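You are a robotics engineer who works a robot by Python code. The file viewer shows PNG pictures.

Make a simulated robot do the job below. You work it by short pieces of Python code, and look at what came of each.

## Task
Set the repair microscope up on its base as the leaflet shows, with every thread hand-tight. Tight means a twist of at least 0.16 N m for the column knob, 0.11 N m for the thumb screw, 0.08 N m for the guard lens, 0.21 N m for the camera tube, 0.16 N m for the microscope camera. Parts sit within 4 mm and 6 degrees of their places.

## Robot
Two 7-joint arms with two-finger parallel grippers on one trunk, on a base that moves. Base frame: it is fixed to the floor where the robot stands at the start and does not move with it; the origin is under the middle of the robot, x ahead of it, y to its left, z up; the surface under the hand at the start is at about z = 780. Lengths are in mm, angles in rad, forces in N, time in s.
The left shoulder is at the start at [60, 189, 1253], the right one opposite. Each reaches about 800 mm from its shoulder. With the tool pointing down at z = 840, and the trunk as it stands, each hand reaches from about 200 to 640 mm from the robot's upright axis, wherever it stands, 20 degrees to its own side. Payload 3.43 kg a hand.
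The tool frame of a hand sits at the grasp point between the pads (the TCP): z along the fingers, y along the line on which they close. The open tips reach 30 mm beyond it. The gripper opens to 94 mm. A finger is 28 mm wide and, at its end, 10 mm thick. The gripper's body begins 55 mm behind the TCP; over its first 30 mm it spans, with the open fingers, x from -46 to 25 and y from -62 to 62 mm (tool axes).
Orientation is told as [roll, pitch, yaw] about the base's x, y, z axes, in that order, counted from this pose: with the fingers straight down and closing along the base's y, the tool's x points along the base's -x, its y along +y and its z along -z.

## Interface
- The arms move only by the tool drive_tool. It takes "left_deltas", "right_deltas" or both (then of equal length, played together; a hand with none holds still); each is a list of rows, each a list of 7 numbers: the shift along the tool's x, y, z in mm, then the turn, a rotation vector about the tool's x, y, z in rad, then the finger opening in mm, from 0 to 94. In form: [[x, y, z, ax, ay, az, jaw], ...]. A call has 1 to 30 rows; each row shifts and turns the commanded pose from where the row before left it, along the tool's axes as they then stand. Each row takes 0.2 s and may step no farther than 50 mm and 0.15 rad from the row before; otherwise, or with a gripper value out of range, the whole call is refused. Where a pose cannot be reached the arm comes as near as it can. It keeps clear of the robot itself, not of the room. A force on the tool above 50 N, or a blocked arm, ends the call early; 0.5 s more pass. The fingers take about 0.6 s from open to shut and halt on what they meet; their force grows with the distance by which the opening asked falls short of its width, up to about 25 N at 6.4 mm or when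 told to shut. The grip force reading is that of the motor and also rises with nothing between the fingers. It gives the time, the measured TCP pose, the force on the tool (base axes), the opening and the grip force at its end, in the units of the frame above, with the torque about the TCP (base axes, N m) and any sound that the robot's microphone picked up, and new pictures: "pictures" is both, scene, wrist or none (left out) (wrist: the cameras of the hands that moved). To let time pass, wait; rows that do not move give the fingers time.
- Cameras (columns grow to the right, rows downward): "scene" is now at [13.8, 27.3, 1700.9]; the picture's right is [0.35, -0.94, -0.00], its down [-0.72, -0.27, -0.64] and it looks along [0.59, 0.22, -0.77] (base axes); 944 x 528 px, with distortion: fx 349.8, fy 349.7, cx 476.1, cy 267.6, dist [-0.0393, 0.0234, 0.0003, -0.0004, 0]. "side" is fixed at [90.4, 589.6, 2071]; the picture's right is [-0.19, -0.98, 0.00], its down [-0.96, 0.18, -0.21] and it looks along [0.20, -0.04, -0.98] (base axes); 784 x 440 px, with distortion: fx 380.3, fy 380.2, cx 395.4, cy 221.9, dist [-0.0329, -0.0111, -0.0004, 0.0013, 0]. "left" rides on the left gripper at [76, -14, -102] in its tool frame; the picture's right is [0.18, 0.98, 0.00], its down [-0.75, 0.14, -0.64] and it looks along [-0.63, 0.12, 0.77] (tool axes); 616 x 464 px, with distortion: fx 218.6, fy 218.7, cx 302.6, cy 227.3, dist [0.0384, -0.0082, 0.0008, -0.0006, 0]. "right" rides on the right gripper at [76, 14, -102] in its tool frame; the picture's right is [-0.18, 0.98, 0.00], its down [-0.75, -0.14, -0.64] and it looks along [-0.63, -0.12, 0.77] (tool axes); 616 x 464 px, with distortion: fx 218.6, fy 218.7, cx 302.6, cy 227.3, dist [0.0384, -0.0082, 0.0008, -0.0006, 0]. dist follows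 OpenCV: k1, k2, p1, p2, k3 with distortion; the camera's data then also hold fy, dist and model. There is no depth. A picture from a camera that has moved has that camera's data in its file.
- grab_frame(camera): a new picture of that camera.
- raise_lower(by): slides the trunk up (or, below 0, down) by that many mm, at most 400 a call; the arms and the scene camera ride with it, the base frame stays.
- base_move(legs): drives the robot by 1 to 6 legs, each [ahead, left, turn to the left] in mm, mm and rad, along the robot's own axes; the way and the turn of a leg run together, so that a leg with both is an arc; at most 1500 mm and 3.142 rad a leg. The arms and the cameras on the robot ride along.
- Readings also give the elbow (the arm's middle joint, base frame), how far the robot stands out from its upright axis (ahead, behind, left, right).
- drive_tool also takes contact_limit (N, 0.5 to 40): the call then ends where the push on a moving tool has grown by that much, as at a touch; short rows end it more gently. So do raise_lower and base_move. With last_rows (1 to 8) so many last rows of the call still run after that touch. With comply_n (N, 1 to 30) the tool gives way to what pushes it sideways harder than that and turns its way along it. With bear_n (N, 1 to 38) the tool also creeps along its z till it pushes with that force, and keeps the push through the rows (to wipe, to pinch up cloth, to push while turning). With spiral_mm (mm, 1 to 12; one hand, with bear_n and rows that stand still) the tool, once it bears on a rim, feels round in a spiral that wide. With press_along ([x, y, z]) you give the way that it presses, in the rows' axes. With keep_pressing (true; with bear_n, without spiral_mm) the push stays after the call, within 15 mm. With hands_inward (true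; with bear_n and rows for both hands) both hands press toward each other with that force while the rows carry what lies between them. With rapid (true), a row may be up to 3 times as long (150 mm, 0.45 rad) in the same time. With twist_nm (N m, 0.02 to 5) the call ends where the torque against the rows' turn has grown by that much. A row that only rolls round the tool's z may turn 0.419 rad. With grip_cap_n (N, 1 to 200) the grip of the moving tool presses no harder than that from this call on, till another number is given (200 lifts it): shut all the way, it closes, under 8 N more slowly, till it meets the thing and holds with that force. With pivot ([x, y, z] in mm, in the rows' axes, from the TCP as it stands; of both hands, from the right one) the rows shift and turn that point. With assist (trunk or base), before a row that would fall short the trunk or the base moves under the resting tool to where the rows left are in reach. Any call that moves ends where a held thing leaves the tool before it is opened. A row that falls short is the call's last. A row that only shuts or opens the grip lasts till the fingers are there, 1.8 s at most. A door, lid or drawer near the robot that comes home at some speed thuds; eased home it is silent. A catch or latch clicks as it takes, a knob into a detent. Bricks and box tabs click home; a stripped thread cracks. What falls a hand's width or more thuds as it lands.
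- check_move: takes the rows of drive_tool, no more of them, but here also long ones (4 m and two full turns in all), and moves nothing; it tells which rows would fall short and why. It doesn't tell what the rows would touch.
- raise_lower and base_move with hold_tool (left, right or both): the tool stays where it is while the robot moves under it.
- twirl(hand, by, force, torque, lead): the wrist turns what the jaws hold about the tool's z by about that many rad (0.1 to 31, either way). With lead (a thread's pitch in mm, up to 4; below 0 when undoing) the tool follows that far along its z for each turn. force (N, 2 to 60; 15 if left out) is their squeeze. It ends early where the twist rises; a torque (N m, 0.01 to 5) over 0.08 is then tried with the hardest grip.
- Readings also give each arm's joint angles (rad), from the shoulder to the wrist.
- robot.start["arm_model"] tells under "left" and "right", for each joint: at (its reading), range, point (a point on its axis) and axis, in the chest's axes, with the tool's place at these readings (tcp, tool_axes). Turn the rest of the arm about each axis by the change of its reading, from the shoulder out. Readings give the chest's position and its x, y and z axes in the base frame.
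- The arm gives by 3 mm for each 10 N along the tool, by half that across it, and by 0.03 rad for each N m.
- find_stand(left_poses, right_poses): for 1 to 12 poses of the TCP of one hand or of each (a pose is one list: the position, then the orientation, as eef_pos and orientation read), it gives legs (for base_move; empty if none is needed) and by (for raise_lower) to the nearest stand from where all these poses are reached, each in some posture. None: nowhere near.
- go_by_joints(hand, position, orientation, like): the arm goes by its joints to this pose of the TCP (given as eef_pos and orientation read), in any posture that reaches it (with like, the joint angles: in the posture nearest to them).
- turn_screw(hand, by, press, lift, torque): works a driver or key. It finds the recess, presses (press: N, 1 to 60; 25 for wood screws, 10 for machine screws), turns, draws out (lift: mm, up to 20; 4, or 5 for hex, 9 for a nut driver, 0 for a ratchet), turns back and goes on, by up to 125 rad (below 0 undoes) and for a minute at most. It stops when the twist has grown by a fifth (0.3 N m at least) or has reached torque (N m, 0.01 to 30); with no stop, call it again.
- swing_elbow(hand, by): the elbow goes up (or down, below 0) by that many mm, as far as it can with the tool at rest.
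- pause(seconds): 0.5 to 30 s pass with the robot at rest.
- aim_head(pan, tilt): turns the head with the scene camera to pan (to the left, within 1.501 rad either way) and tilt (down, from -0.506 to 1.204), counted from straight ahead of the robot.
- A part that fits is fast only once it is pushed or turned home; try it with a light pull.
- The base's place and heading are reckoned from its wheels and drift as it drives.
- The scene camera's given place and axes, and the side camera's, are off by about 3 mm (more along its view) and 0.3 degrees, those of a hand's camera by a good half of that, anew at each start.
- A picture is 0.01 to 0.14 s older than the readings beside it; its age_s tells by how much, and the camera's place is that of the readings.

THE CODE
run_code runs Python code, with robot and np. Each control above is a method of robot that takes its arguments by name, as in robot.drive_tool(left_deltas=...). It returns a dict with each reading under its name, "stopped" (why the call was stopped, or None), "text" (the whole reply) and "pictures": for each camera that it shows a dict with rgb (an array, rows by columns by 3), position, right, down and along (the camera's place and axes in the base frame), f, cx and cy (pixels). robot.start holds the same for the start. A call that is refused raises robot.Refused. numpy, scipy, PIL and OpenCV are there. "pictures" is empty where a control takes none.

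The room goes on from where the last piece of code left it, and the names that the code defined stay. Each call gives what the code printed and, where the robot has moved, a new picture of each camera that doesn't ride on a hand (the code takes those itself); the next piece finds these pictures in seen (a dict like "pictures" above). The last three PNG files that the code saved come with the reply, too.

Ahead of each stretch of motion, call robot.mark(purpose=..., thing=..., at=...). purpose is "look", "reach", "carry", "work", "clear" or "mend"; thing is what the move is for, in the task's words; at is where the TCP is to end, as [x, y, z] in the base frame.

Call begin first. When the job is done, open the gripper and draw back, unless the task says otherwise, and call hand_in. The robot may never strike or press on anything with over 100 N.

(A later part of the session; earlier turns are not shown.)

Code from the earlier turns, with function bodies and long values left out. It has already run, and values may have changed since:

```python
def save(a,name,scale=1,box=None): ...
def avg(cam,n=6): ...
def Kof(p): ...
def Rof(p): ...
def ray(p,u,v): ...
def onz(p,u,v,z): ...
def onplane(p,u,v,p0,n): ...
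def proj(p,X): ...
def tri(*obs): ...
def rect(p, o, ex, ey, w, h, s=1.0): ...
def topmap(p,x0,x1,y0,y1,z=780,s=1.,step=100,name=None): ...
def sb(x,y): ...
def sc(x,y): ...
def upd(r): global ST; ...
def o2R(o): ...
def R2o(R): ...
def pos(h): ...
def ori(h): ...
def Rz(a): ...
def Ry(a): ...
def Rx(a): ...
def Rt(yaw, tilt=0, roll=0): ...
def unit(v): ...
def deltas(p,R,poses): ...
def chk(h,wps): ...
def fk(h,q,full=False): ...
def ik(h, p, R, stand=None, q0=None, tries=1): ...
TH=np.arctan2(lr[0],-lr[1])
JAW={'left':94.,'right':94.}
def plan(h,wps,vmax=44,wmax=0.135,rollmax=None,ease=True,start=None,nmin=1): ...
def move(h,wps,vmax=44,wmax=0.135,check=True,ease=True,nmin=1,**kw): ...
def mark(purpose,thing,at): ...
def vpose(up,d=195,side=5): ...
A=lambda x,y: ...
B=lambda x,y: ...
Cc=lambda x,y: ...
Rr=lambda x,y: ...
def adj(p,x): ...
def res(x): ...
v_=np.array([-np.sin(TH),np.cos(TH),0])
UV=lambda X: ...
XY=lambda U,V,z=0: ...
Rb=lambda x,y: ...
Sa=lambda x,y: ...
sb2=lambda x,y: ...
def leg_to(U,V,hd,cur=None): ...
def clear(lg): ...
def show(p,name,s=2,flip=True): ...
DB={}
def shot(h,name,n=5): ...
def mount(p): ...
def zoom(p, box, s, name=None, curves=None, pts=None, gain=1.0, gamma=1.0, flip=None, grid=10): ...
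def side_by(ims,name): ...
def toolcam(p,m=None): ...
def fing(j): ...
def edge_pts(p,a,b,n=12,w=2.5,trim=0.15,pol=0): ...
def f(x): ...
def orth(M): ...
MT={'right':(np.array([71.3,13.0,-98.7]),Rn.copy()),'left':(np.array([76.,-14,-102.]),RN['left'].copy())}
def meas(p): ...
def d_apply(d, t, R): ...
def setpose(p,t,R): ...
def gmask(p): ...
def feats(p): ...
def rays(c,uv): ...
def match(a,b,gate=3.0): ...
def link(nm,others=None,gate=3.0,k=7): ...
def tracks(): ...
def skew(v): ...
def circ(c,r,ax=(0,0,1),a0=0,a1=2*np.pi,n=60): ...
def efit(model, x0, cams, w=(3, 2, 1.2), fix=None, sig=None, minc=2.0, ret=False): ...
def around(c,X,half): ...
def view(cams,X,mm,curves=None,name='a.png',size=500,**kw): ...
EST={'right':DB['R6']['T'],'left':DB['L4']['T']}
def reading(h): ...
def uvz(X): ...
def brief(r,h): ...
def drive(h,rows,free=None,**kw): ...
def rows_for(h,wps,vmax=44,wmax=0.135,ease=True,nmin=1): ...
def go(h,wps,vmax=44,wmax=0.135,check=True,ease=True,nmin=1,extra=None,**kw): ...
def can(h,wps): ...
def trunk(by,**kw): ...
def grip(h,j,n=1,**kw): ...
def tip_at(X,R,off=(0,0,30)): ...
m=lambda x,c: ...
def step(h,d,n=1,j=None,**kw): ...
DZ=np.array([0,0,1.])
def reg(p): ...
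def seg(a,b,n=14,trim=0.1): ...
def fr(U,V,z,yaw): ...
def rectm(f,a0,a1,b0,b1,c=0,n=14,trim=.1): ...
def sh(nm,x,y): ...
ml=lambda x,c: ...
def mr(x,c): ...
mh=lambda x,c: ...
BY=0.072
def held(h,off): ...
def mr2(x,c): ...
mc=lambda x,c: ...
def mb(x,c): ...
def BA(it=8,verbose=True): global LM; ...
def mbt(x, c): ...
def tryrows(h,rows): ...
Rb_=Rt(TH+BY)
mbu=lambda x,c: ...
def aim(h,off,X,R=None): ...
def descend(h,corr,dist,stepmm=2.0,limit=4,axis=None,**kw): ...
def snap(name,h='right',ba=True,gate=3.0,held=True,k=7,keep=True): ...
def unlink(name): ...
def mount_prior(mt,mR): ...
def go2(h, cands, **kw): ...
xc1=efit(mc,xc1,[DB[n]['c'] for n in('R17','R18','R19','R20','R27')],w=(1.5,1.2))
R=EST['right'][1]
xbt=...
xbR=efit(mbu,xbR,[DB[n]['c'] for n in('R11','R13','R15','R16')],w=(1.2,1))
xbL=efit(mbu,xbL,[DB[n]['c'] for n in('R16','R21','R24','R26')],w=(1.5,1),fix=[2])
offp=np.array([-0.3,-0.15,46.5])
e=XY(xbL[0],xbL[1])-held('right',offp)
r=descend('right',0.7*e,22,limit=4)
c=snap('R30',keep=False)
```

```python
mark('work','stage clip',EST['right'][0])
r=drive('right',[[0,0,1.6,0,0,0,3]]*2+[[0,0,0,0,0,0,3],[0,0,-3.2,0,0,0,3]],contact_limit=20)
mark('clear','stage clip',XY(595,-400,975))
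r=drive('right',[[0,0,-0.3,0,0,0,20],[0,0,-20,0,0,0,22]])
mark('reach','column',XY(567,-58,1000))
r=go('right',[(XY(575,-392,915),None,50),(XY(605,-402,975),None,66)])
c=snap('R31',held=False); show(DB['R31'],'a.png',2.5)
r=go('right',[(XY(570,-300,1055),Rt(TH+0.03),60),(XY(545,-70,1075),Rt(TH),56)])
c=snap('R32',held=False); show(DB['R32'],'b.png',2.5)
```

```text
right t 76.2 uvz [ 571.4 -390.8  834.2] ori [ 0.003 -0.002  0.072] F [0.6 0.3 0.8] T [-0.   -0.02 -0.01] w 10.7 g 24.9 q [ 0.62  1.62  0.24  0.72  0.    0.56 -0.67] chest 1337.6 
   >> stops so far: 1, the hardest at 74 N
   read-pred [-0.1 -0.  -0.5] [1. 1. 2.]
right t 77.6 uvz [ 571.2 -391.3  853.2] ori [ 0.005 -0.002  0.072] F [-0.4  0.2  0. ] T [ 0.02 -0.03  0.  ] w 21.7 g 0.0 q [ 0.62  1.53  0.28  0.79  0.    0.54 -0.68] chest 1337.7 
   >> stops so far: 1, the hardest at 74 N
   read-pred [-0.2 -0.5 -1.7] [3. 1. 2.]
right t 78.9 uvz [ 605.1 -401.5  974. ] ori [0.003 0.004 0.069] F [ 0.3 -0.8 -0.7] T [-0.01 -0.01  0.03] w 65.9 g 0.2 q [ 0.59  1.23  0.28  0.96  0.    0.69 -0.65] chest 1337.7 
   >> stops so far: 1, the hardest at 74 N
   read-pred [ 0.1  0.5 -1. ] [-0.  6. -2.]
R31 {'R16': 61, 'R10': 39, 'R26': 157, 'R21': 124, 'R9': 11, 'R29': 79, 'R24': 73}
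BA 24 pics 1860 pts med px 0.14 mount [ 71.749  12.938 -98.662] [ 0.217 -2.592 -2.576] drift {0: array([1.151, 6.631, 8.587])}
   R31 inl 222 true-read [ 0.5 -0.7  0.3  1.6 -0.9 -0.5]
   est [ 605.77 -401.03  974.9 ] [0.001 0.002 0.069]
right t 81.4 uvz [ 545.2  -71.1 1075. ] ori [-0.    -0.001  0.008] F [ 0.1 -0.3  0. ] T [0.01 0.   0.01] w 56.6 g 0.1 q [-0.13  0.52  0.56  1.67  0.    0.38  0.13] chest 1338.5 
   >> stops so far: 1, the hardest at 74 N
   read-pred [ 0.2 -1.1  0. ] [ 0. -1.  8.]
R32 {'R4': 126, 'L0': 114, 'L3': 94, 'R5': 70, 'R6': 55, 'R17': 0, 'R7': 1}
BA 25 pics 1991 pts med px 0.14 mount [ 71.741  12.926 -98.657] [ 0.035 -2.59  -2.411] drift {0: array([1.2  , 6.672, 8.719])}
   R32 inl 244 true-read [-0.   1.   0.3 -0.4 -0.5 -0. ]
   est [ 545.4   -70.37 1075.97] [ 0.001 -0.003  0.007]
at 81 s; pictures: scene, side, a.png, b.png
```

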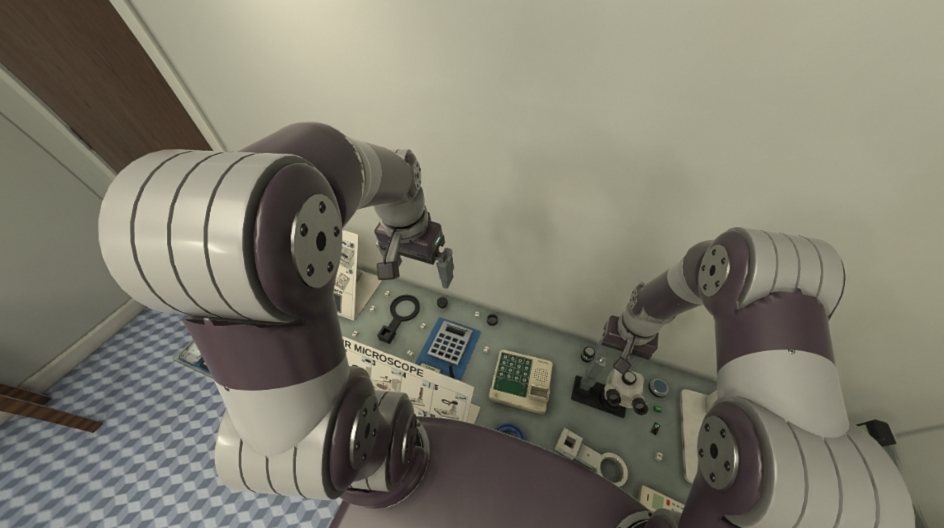

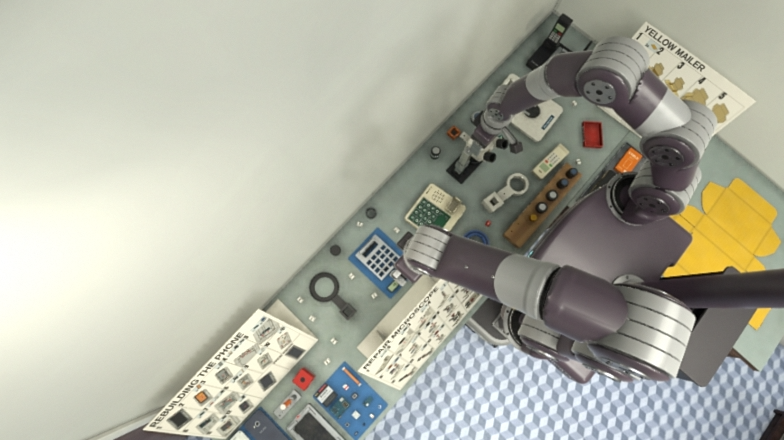

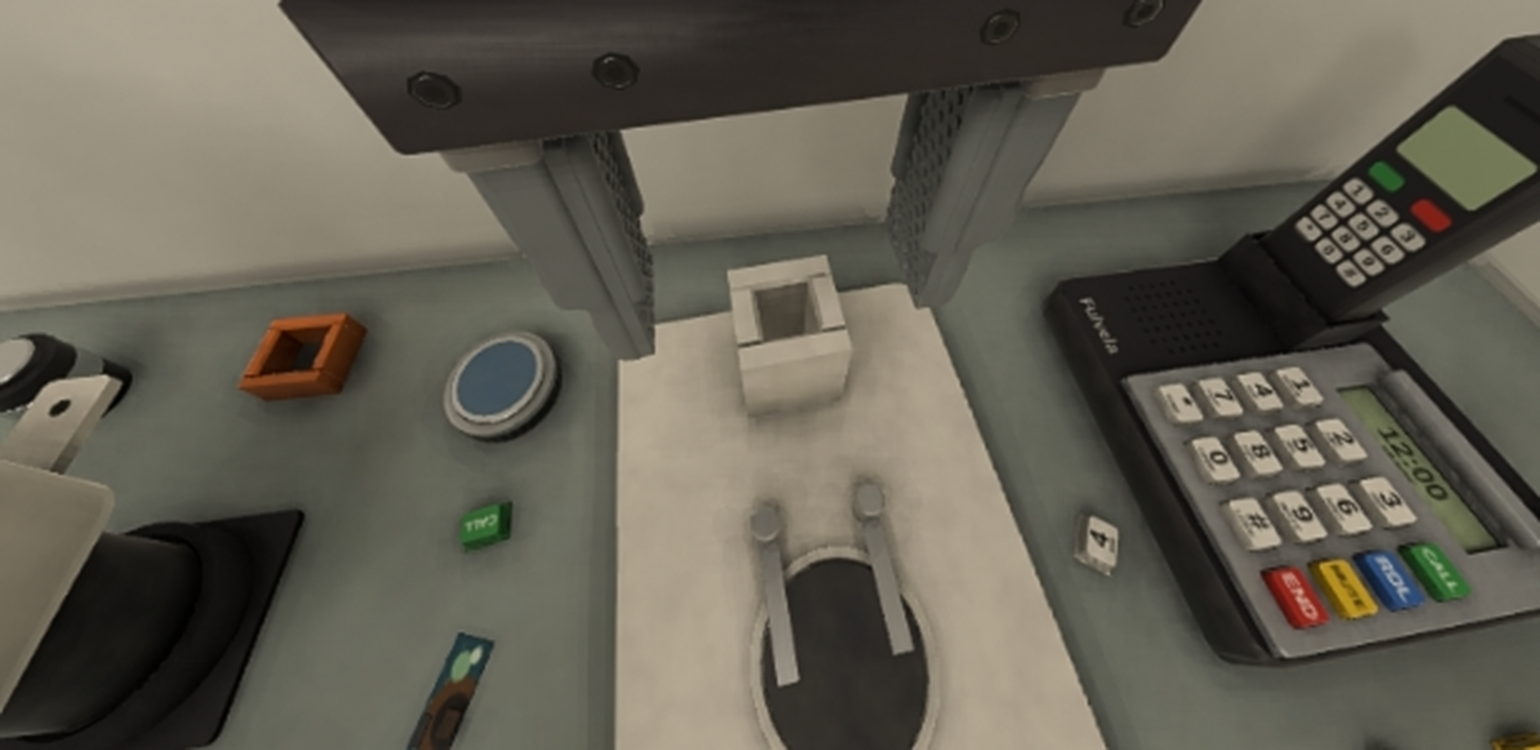

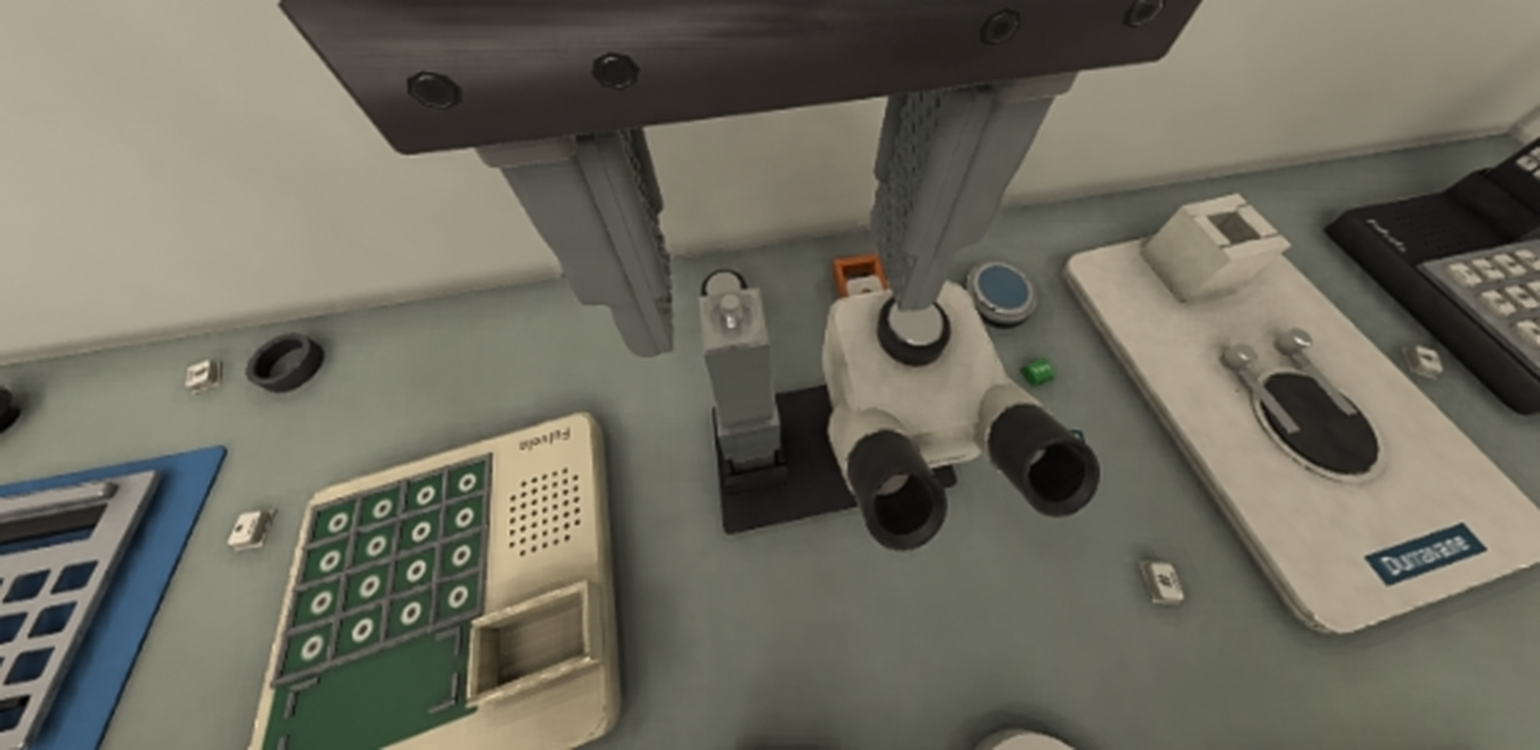

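```python
for q in [[('R31',728,271),('R32',1182,206)],[('R31',825,257),('R32',1238,194)],[('R31',850,332),('R32',1289,244)],[('R31',739,349),('R32',1228,261)]]:
    X,e=tri(*[sh(*a) for a in q]); print(uvz(X),e)
def boxm(f,a,b,z0,z1,c,top=True,vert=True,bot=False,n=12):
    # visible edges of a box, half sizes a,b
    cs_=[(-a,-b),(a,-b),(a,b),(-a,b)]; out=[]; o=c['position']
    vis=[]
    for i in range(4):
        p,q=cs_[i],cs_[(i+1)%4]; m=f((p[0]+q[0])/2,(p[1]+q[1])/2,z1); vis.append(np.dot(m-f(0,0,z1),o-m)>0)
    for i in range(4):
        p,q=cs_[i],cs_[(i+1)%4]
        if top: out.append(seg(f(*p,z1),f(*q,z1),n))
        if bot and vis[i]: out.append(seg(f(*p,z0),f(*q,z0),n))
        if vert and (vis[i] or vis[i-1]): out.append(seg(f(*p,z0),f(*p,z1),n))
    return out
ms=lambda x,c:rectm(fr(*x[:4]),-x[4],x[4],-x[4],x[4])+rectm(fr(*x[:4]),-x[5],x[5],-x[5],x[5])
cs=[DB[n]['c'] for n in('R31','R32','R4','L0')]
xs=efit(ms,[640.5,-408.5,856,BY,21,12.5],cs,w=(2.5,1.5,1.0),fix=[3])
view(cs[:3],XY(*xs[:3]),36,lambda c:ms(xs,c),size=500,gain=1.1)
cs=[DB[n]['c'] for n in('R32','R4','L4')]
view(cs,XY(569,-55,975),35,name='b.png',size=500,gain=1.2)
```

```text
[ 663.534 -383.284  856.624] [0.09, 0.09]
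[ 665.905 -428.233  857.235] [0.39, 0.39]
[ 625.151 -432.502  857.138] [2.83, 2.83]
[ 622.15  -386.119  855.555] [4.24, 4.24]
   fit [ 642.072 -407.571  857.062    0.072   23.061   13.821] n 374 med 0.10
at 81 s; pictures: a.png, b.png
```

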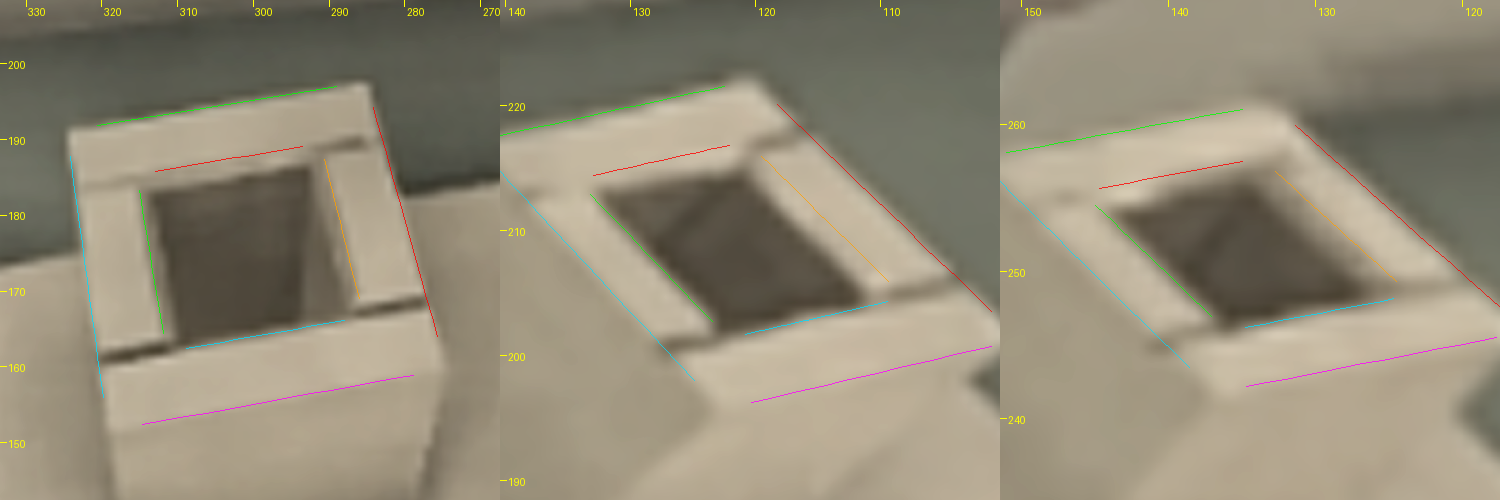

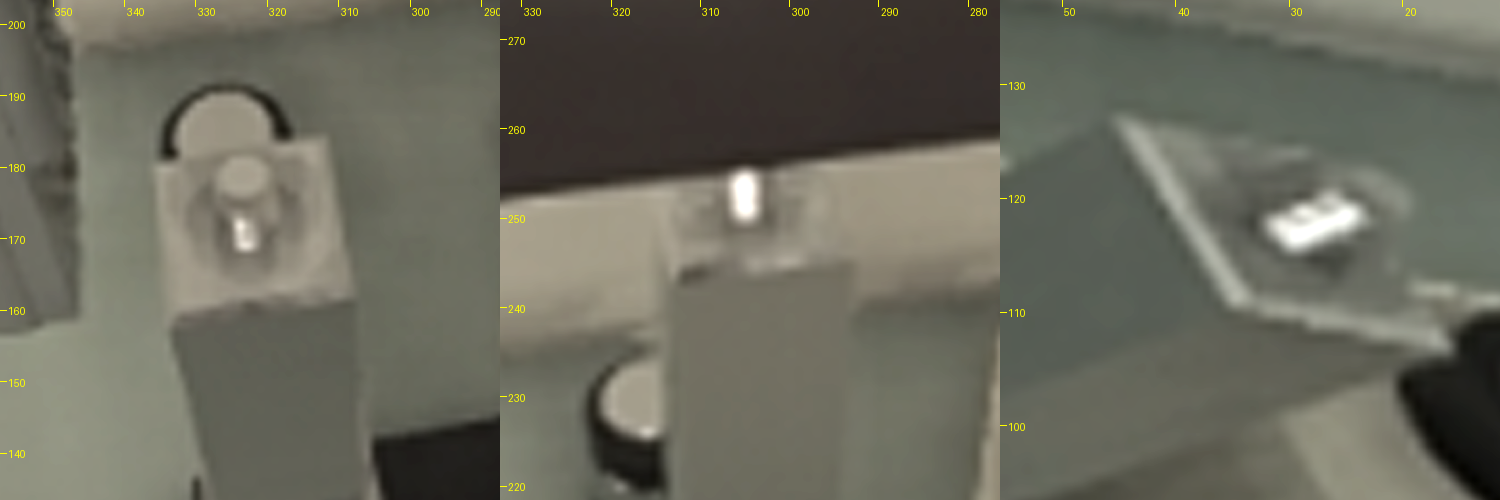

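```python
for a,b in [((335.3,180.3),(45,127)),((333.3,159),(34,111)),((307.7,161.5),(15.5,107))]:
    X,e=tri((cs[0],*a),(cs[2],*b)); print(uvz(X),e)
def mcol(x,c):
    f0=fr(*x[:4]); f=lambda a,b,z=0:f0(a+x[5]*z,b+x[6]*z,z)
    return boxm(f,x[4],x[4],-85,0,c,top=c['name'] in('R32','L4','L3'))
cs=[DB[n]['c'] for n in('R32','R4','L4','R5','L3')]
xcol=efit(mcol,[569,-55.5,981,0,12,0,0],cs,w=(4,2.5,1.5,1.0),sig=[9,9,9,.1,2,.02,.02])
view(cs[:3],XY(569,-55,890),125,lambda c:mcol(xcol,c),name='b.png',size=520,gain=1.3)
view([DB['R5']['c'],DB['R6']['c']],XY(569,-55,840),70,lambda c:mcol(xcol,c),name='a.png',size=700,gain=1.8)
```

```text
[581.288 -44.341 979.824] [0.14, 0.14]
[558.368 -44.609 981.147] [0.18, 0.18]
[557.856 -67.996 979.93 ] [0.49, 0.49]
Traceback (most recent call last):
  File "code61", line 8, in <module>
    xcol=efit(mcol,[569,-55.5,981,0,12,0,0],cs,w=(4,2.5,1.5,1.0),sig=[9,9,9,.1,2,.02,.02])
  File "code23", line 102, in efit
    s=least_squares(f,x[free],loss='cauchy',f_scale=0.25*max(1,ww/1.5),x_scale='jac'); x[free]=s.x
ValueError: could not broadcast input array from shape (307,) into shape (319,)
at 81 s; pictures: none, as the robot has not moved
```

```python
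def boxm(f,a,b,z0,z1,c,top=True,vert=True,bot=False,n=12,fv=None):
    cs_=[(-a,-b),(a,-b),(a,b),(-a,b)]; out=[]; o=c['position']; vis=[]
    fv,av,bv=fv
    cv_=[(-av,-bv),(av,-bv),(av,bv),(-av,bv)]
    for i in range(4):
        p,q=cv_[i],cv_[(i+1)%4]; m=fv((p[0]+q[0])/2,(p[1]+q[1])/2,0); vis.append(np.dot(m-fv(0,0,0),o-m)>0)
    for i in range(4):
        p,q=cs_[i],cs_[(i+1)%4]
        if top: out.append(seg(f(*p,z1),f(*q,z1),n))
        if bot and vis[i]: out.append(seg(f(*p,z0),f(*q,z0),n))
        if vert and (vis[i] or vis[i-1]): out.append(seg(f(*p,z0),f(*p,z1),n))
    return out
FV=(fr(569.6,-56.3,980,0),12,12)
def mcol(x,c):
    f0=fr(*x[:4]); f=lambda a,b,z=0:f0(a+x[5]*z,b+x[6]*z,z)
    return boxm(f,x[4],x[4],-85,0,c,top=c['name'] in('R32','L4','L3'),fv=FV)
xcol=efit(mcol,[569.6,-56.3,980.3,0,12,0,0],cs,w=(2.5,1.5,1.0),sig=[9,9,9,.1,2,.02,.02])
view(cs[:3],XY(569,-55,890),125,lambda c:mcol(xcol,c),name='b.png',size=520,gain=1.3)
view([DB['R5']['c'],DB['R6']['c']],XY(569,-55,840),70,lambda c:mcol(xcol,c),name='a.png',size=700,gain=1.8)
```

```text
fit [569.596 -55.791 979.813   0.008  12.013   0.002  -0.002] n 272 med 0.12
at 81 s; pictures: b.png, a.png
```

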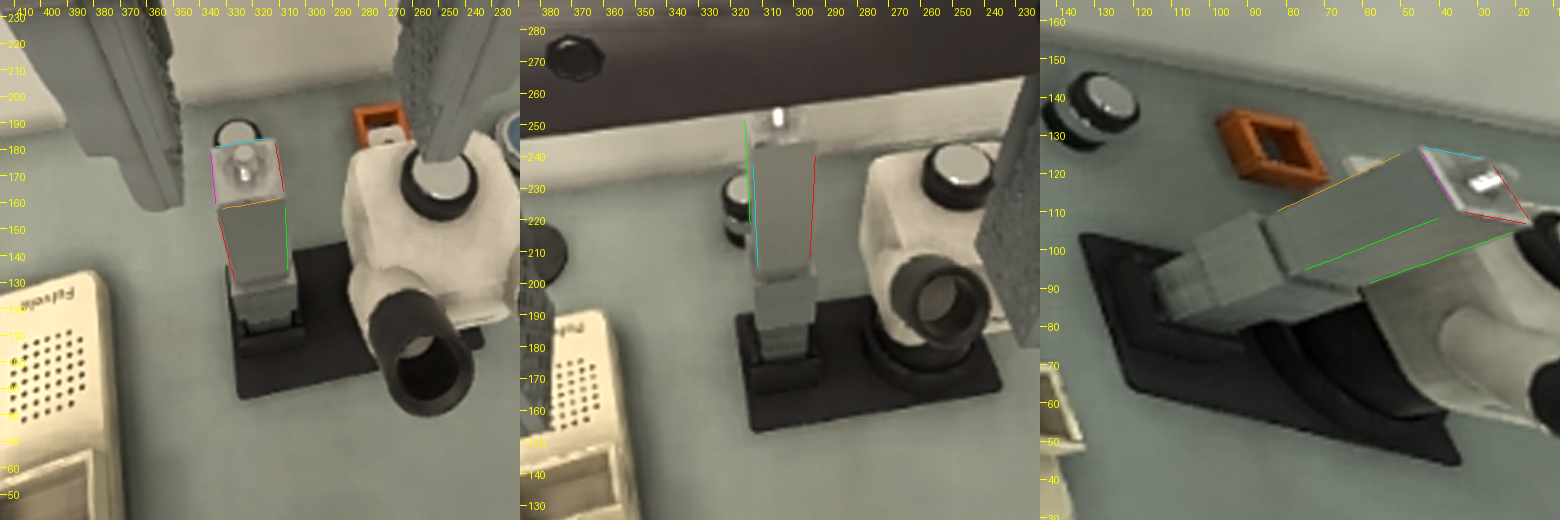

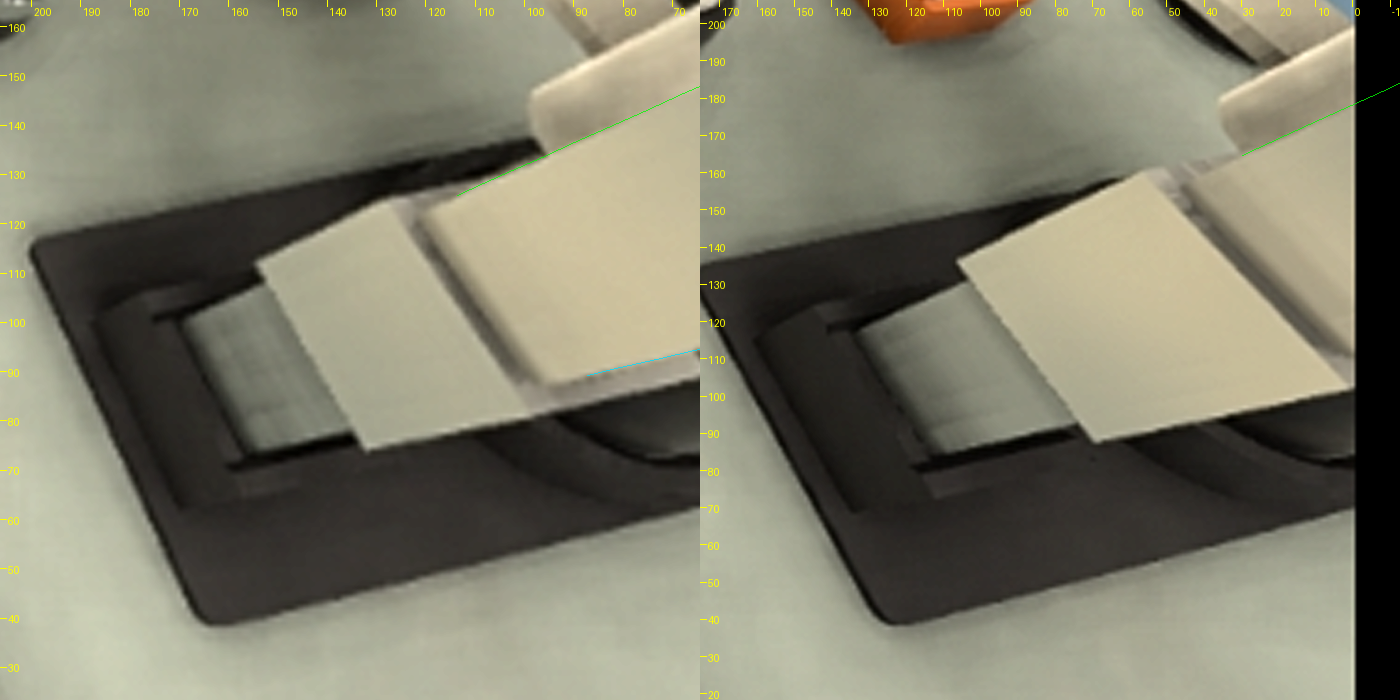

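```python
c5=DB['R5']['c']
for q in [(128,125),(99,81),(154.5,112),(132,74),(170,100),(157,74)]: print(uvz(onplane(c5,*q,XY(0,-55.8+(14 if q[0]<155 else 12)),v_)))
Rc=Rt(TH+0.008)
mark('reach','column',XY(569.6,-55.8,965))
r=go('right',[(XY(569.6,-55.8,1035),Rc,42),(XY(569.6,-55.8,990),Rc,42)],vmax=35)
c=snap('R33',held=False)
e=XY(569.6,-55.8)-EST['right'][0]; e[2]=0; print(uvz(e))
r=descend('right',0.8*e,EST['right'][0][2]-966,stepmm=5,limit=4)
r=drive('right',[[0,0,0,0,0,0,30],[0,0,0,0,0,0,10]])
c=snap('R34',keep=False)
show(DB['R34'],'a.png',2.5)
```

```text
[584.382 -41.8   891.298]
[554.306 -41.8   890.725]
[584.222 -41.8   848.588]
[554.027 -41.8   849.343]
[581.091 -43.8   807.489]
[557.742 -43.8   806.647]
right t 82.7 uvz [566.9 -55.6 990.9] ori [0.    0.002 0.002] F [ 0.2 -0.1  1. ] T [-0.    0.01  0.  ] w 43.0 g 0.0 q [-0.16  0.82  0.57  1.44  0.    0.31  0.17] chest 1338.5 
   >> stops so far: 1, the hardest at 74 N
   read-pred [-2.7  0.2  0.9] [-0.  2. -6.]
R33 {'R32': 154, 'R4': 62, 'R5': 88, 'R6': 74, 'L0': 90, 'L3': 58, 'R7': 5}
BA 26 pics 2111 pts med px 0.14 mount [ 71.754  12.922 -98.644] [ 0.039 -2.696 -2.464] drift {0: array([1.271, 6.7  , 9.093])}
   R33 inl 236 true-read [ 0.7  0.2 -0.2  0.   0.7 -0.5]
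   est [568.78 -55.53 990.22] [0.001 0.002 0.001]
[ 0.823 -0.271  0.   ]
right t 84.8 uvz [567.3 -56.8 964.7] ori [0.    0.002 0.002] F [-0.3 -0.2  0.3] T [ 0.01  0.01 -0.02] w 43.0 g 0.0 q [-0.15  0.89  0.58  1.39  0.    0.28  0.16] chest 1338.5 
   >> stops so far: 1, the hardest at 74 N
   read-pred [-2.2 -1.  -1.3] [-1.  0.  1.]
right t 85.8 uvz [567.6 -57.4 966.1] ori [0.    0.002 0.002] F [0.  1.2 1.9] T [0.01 0.01 0.01] w 28.2 g 25.2 q [-0.15  0.89  0.58  1.39  0.    0.28  0.17] chest 1338.5 
   >> stops so far: 1, the hardest at 74 N
   read-pred [-1.2 -1.4  0.4] [-1.  0.  1.]
R34 {'R33': 283, 'R32': 136, 'R4': 52, 'R5': 80, 'R6': 92, 'L0': 89, 'R7': 4}
BA 27 pics 2274 pts med px 0.14 mount [ 71.779  12.914 -98.616] [ 0.002 -2.93  -2.496] drift {0: array([1.255, 6.733, 9.136])}
   R34 inl 319 true-read [ 0.3  0.4 -0.4 -0.7 -0.3 -1.2]
   est [568.05 -56.61 965.62] [0.    0.001 0.002]
at 86 s; pictures: scene, side, a.png
```

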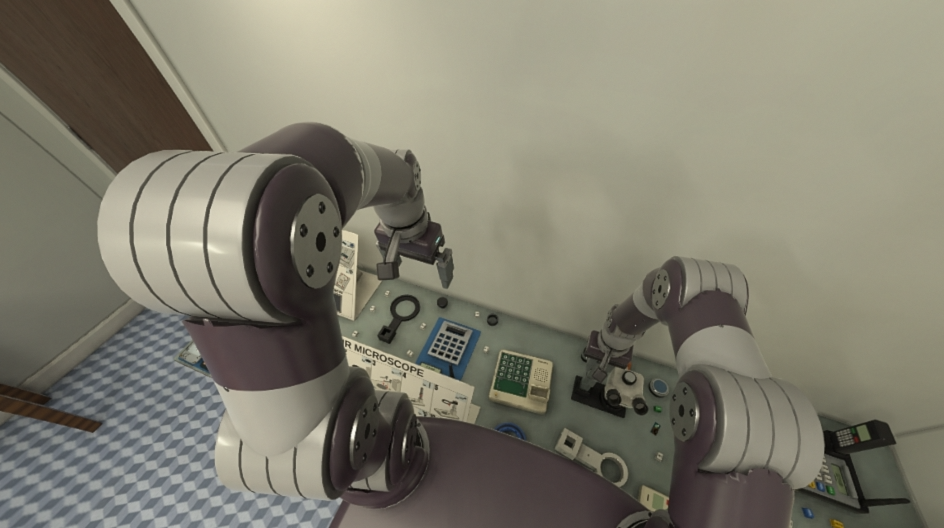

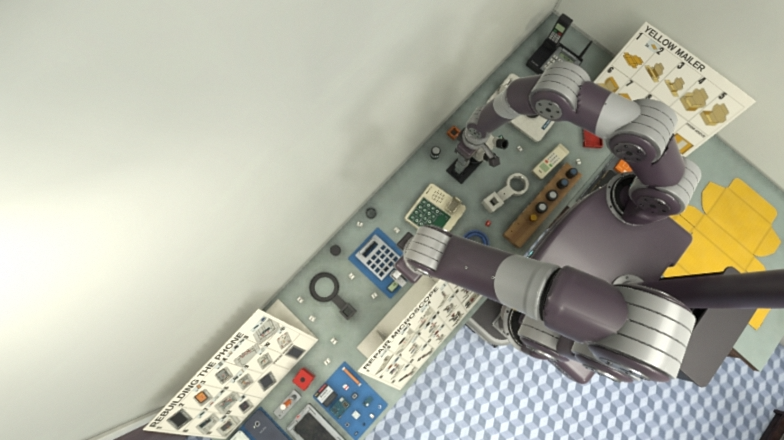

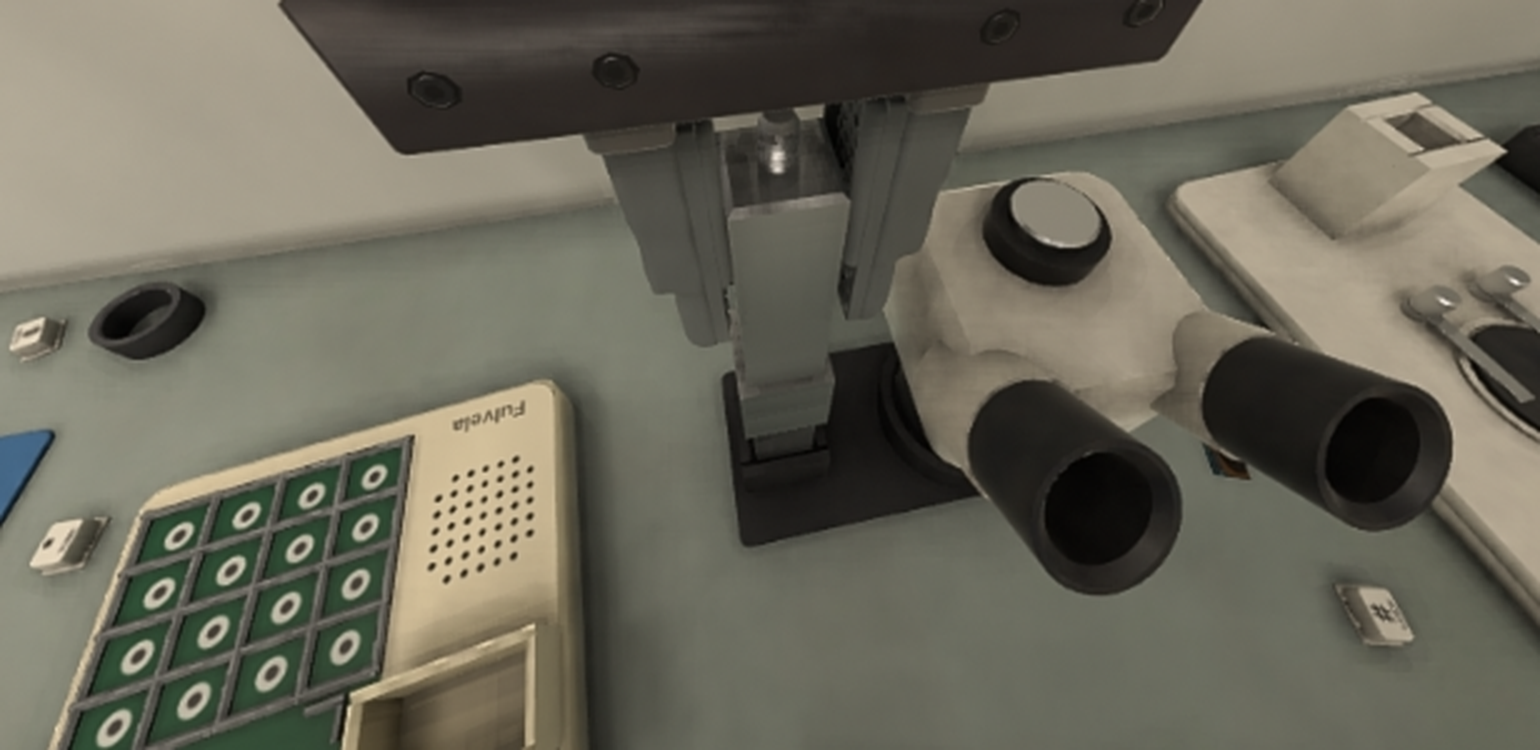

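```python
c=DB['R34']['c']
def mcol2(x,c):
    f0=fr(*x[:4]); f=lambda a,b,z=0:f0(a+x[5]*z,b+x[6]*z,z); a=12
    return [seg(f(-a,a,0),f(-a,-a,0)),seg(f(-a,a,0),f(-a,a,-85),20),seg(f(-a,-a,0),f(-a,-a,-85),20),seg(f(-a,-a,0),f(a,-a,0)),seg(f(-a,a,0),f(a,a,0)),seg(f(-15,14,-131),f(-15,-14,-131))]
x33=efit(mcol2,xcol,[DB['R33']['c']],w=(2,1),fix=[2,4,5],sig=[9,9,9,.1,2,.02,.02])
x34=efit(mcol2,xcol,[c],w=(2,1),fix=[2,4,5],sig=[9,9,9,.1,2,.02,.02])
side_by([zoom(DB['R33']['c'],(255,100,355,260),6,curves=mcol2(x33,c),gain=1.5),zoom(c,(255,100,355,260),6,curves=mcol2(x34,c),gain=1.5)],'a.png')
```

```text
fit [569.882 -55.817 979.813   0.004  12.013   0.002   0.004] n 80 med 0.20
   fit [570.149 -56.776 979.813  -0.008  12.013   0.002  -0.003] n 91 med 0.17
at 86 s; pictures: a.png
```

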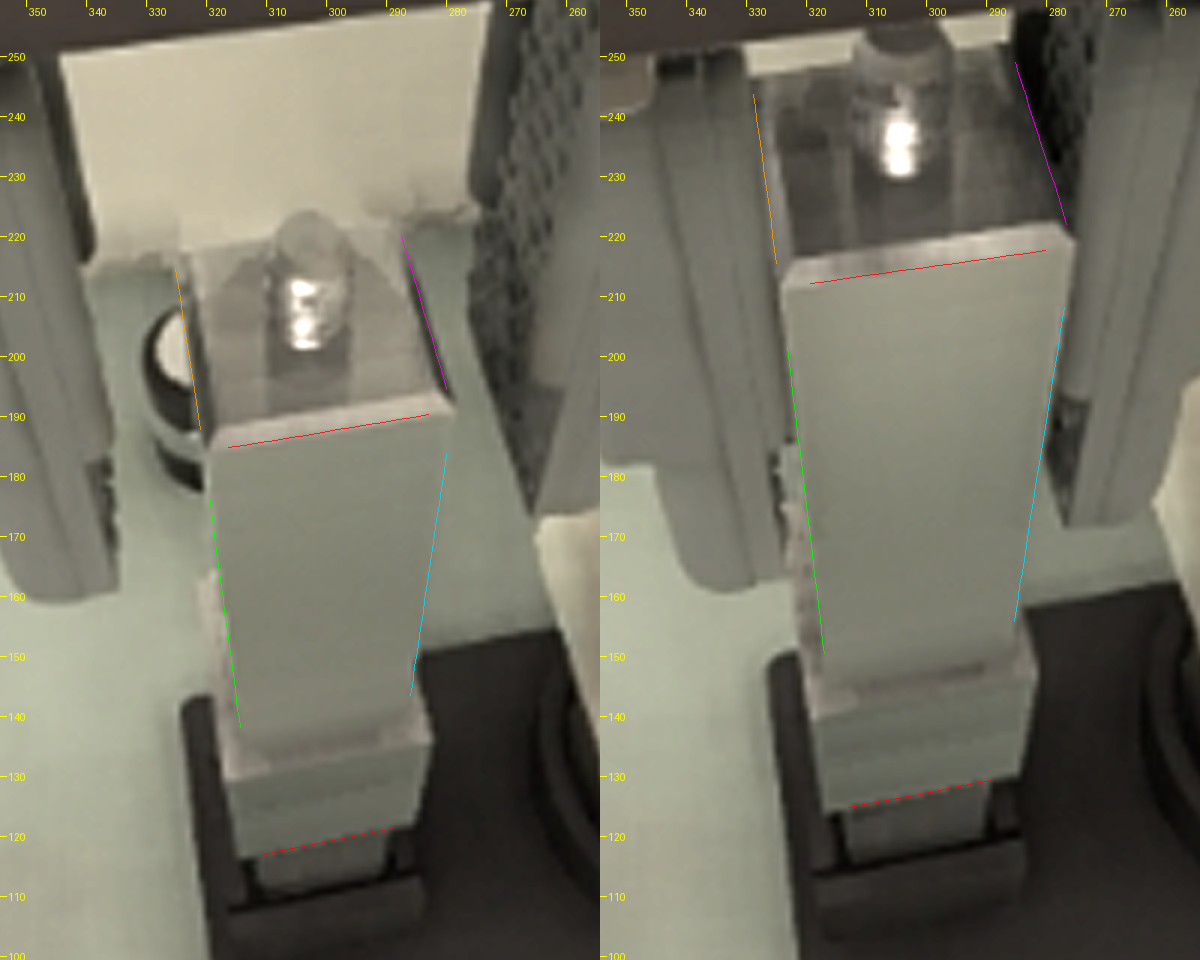

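```python
mark('carry','column',XY(642,-407.6,975))
r=step('right',32*DZ,n=5,contact_limit=15)
if not r['stopped']:
    R=EST['right'][1]; Rs=Rt(TH+BY+0.008)
    r=go2('right',[[(XY(570,-58,1145),None),(XY(610,-250,1145),Rt(TH+0.04)),(XY(640,-407.6,1100),Rs),(XY(640,-407.6,1062),Rs)]],vmax=36)
    c=snap('R35')
    tc=toolcam(DB['R35'],MT['right'])
    def mcolt(x,c):   # column in the tool frame: top centre x,y,z ; yaw ; lean x ; lean y
        Rm=Rz(x[3]); f=lambda a,b,z:np.array([x[0]+x[4]*z,x[1]+x[5]*z,x[2]+z])+Rm@np.array([a,b,0.]); a=12
        return [seg(f(a,a,0),f(a,-a,0)),seg(f(a,a,45),f(a,a,85),20),seg(f(a,-a,45),f(a,-a,85),20),seg(f(a,a,0),f(a,a,45),10),seg(f(a,-a,0),f(a,-a,45),10),seg(f(15,14,131),f(15,-14,131)),seg(f(15,14.5,89),f(15,14.5,131)),seg(f(15,-14.5,89),f(15,-14.5,131))]
    xt34=efit(mcolt,[-2.1,-0.2,-14.2,0.01,0,0],[toolcam(DB['R34'],MT['right'])],w=(2,1),fix=[2])
    xt35=efit(mcolt,xt34,[tc],w=(2,1),fix=[2])
    side_by([zoom(toolcam(DB['R34'],MT['right']),(255,90,355,250),6,curves=mcolt(xt34,0),gain=1.5),zoom(tc,(255,90,355,250),6,curves=mcolt(xt35,0),gain=1.5)],'a.png')
```

```text
right t 87.5 uvz [567.7 -56.1 997.8] ori [0.    0.003 0.002] F [ 0.6 -0.3 -4.5] T [-0.02  0.    0.02] w 28.2 g 25.2 q [-0.15  0.79  0.57  1.46  0.    0.32  0.17] chest 1338.5 
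   >> stops so far: 1, the hardest at 74 N
   read-pred [-0.3  0.5  0.2] [-0.  2.  0.]
right t 92.0 uvz [ 640.5 -407.5 1061.2] ori [-0.003 -0.001  0.079] F [ 0.8  0.7 -4.1] T [-0.01 -0.    0.02] w 28.2 g 24.7 q [ 0.56  1.13  0.21  0.9  -0.    0.89 -0.62] chest 1339.0 
   >> stops so far: 1, the hardest at 74 N
   read-pred [ 0.5  0.1 -0.8] [-3. -1. -1.]
R35 {'R31': 160, 'R16': 36, 'R10': 15, 'R26': 85, 'R9': 4, 'R21': 58, 'R29': 24}
BA 27 pics 2186 pts med px 0.14 mount [ 71.768  12.918 -98.622] [-0.047 -2.884 -2.337] drift {0: array([1.213, 6.695, 9.085])}
   R35 inl 149 true-read [ 0.3  0.4  0.   0.3 -1.2  0.6]
   est [ 640.92 -406.82 1061.22] [-0.003 -0.003  0.077]
   fit [ -2.18   -0.486 -14.2     0.02    0.002   0.009] n 94 med 0.17
   fit [ -2.096  -0.033 -14.2     0.002   0.025   0.006] n 96 med 0.10
at 92 s; pictures: scene, side, a.png
```

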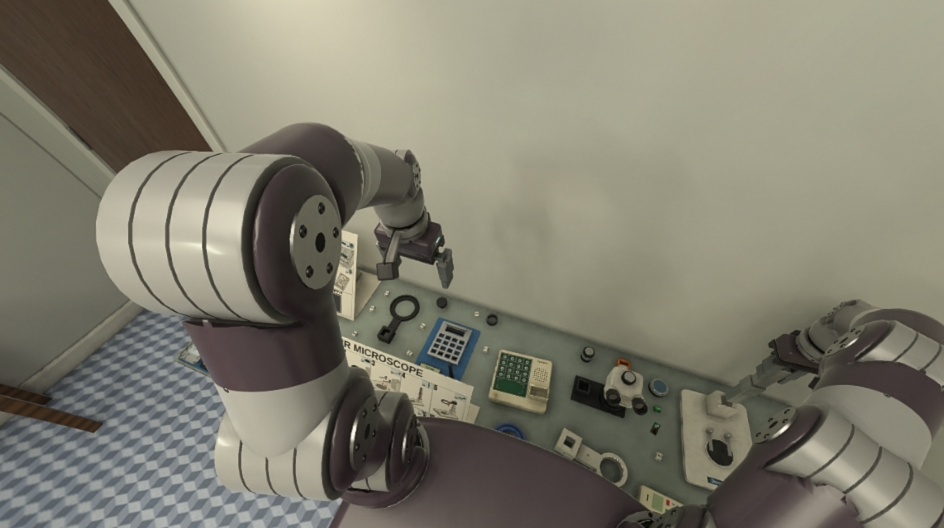

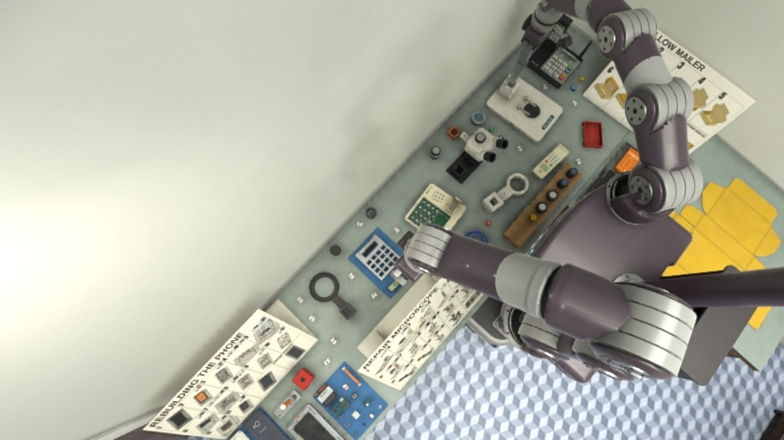

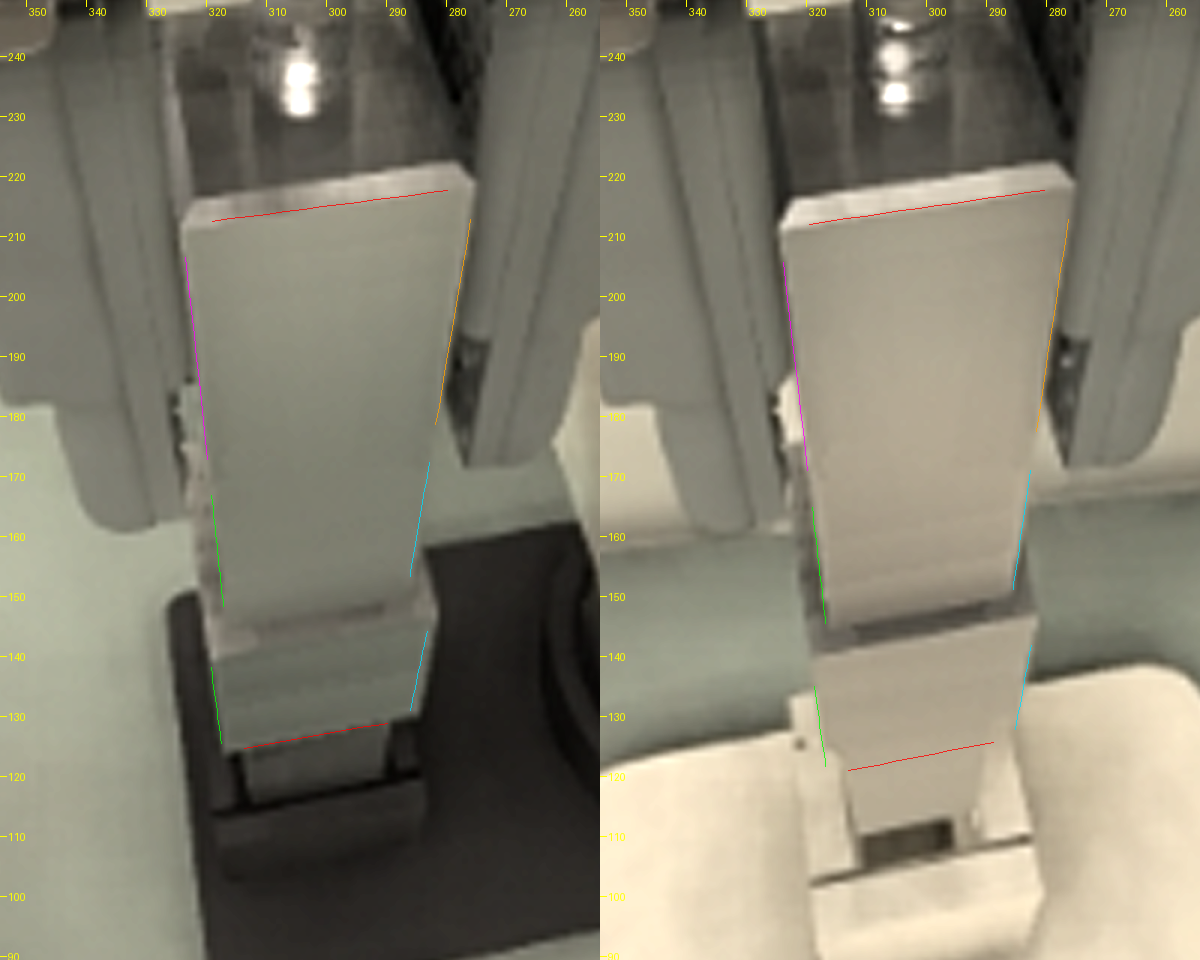

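```python
def mcolt(x,c):
    Rm=Rz(x[3]); f=lambda a,b,z:np.array([x[0]+x[4]*z,x[1]+x[5]*z,x[2]+z])+Rm@np.array([a,b,0.]); a=12
    return [seg(f(a,a,0),f(a,-a,0)),seg(f(a,a,45),f(a,a,85),20),seg(f(a,-a,45),f(a,-a,85),20),seg(f(a,a,0),f(a,a,45),10),seg(f(a,-a,0),f(a,-a,45),10),seg(f(a,9,x[6]),f(a,-9,x[6])),seg(f(15,x[7],89),f(15,x[7],131)),seg(f(15,-x[7],89),f(15,-x[7],131)),seg(f(15,14,89),f(15,-14,89)),seg(f(a,a,150),f(a,a,190)),seg(f(a,-a,150),f(a,-a,190))]
xt=efit(mcolt,[-2.1,0,-14.2,0.002,0.002,0.006,195,15],[tc],w=(1.5,1),fix=[2,4])
xs=efit(ms,xs,[DB[n]['c'] for n in('R31','R32','R4','L0')],w=(1.5,1.0),fix=[3])
offb=np.array([xt[0]+xt[4]*xt[6],xt[1]+xt[5]*xt[6],xt[2]+xt[6]]); print(offb, uvz(held('right',offb))-xs[:3])
t,R=EST['right']
zoom(c,(270,85,335,160),13,'a.png',curves=[(t+q@R.T,0) for q in mcolt(xt,0)]+[(q,1) for q in ms(xs,0)],gain=1.2)
```

```text
fit [ -2.095  -0.328 -14.2     0.03    0.002   0.002 198.971  14.972] n 145 med 0.15
   fit [ 641.957 -407.605  857.131    0.072   23.055   13.817] n 372 med 0.10
[ -1.697   0.119 184.771] [ 1.206  0.575 19.328]
at 92 s; pictures: a.png
```

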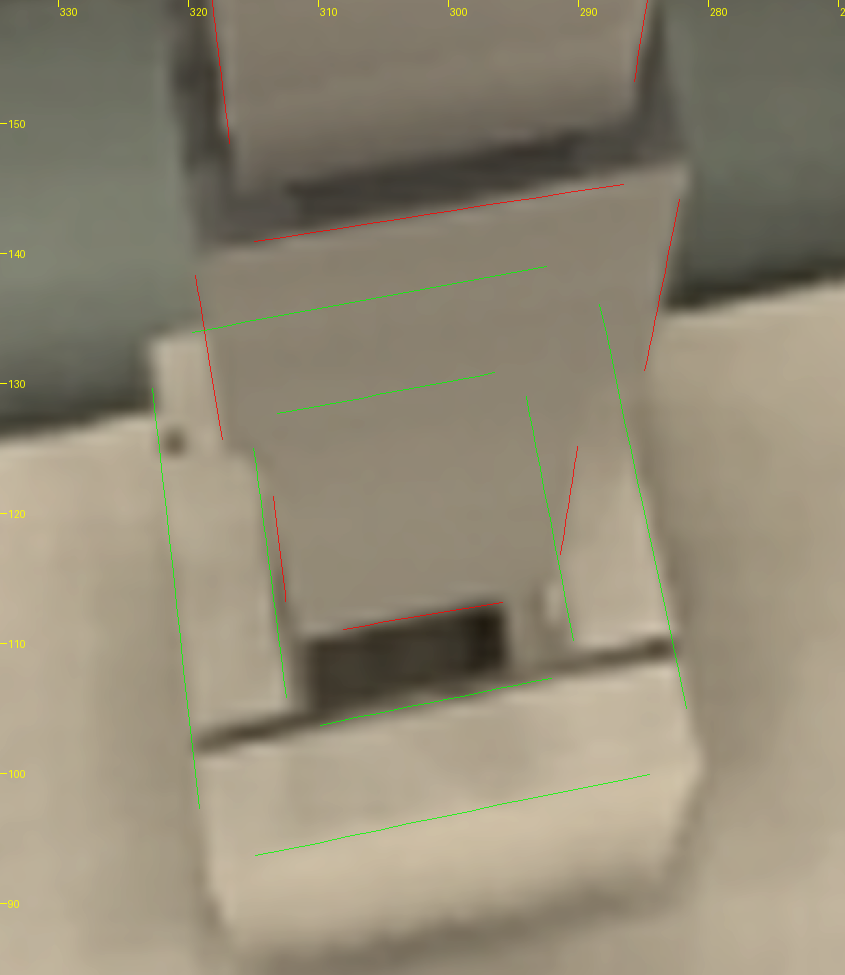

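```python
t,R=EST['right']; Rn_=Rz(0.009)@R
e=XY(*xs[:2])-held('right',offb); e[2]=0
rows=deltas(t,R,[(t+0.8*e-6*DZ,Rn_,JAW['right'])])+[[0,0,0,0,0,0,JAW['right']]]
dn=Rn_.T@(-DZ)
rows=rows[:1]+[[*(dn*3.0),0,0,0,JAW['right']]]*8+[[*(dn*4.5),0,0,0,JAW['right']]]*13
r=drive('right',rows,contact_limit=7)
c=snap('R36',keep=False); print(uvz(held('right',offb))-xs[:3])
zoom(c,(250,85,355,250),6,'a.png',curves=[(q,1) for q in ms(xs,0)],gain=1.2)
```

```text
right t 94.5 uvz [ 640.9 -408.7 1037.8] ori [-0.002 -0.001  0.087] F [-0.2  1.1 -2.3] T [ 0.01 -0.04 -0.02] w 28.2 g 25.3 q [ 0.57  1.19  0.21  0.87  0.    0.87 -0.64] chest 1339.0 STOP stopped in row 10 (right hand): the force on the tool changed by as much as was asked; the commanded pose now lies on the row's line, as far along as the tool got
   >> stops so far: 1, the hardest at 74 N | stopped in row 10 (right hand): the force on the tool changed by as much as was asked; the commanded pose now lies on the row's line, as far along as the tool got
R36 {'R35': 266, 'R31': 168, 'R16': 35, 'R10': 11, 'R26': 83, 'R9': 4, 'R21': 68}
BA 28 pics 2339 pts med px 0.14 mount [ 71.687  12.887 -98.646] [-0.267 -2.311 -2.397] drift {0: array([1.289, 6.682, 9.196])}
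   R36 inl 284 true-read [-0.8  0.1  0.3 -0.6  1.4  0.5]
   est [ 640.62 -407.88 1038.05] [-0.    -0.001  0.086]
[ 0.478 -0.081 -3.855]
at 94 s; pictures: scene, side, a.png
```

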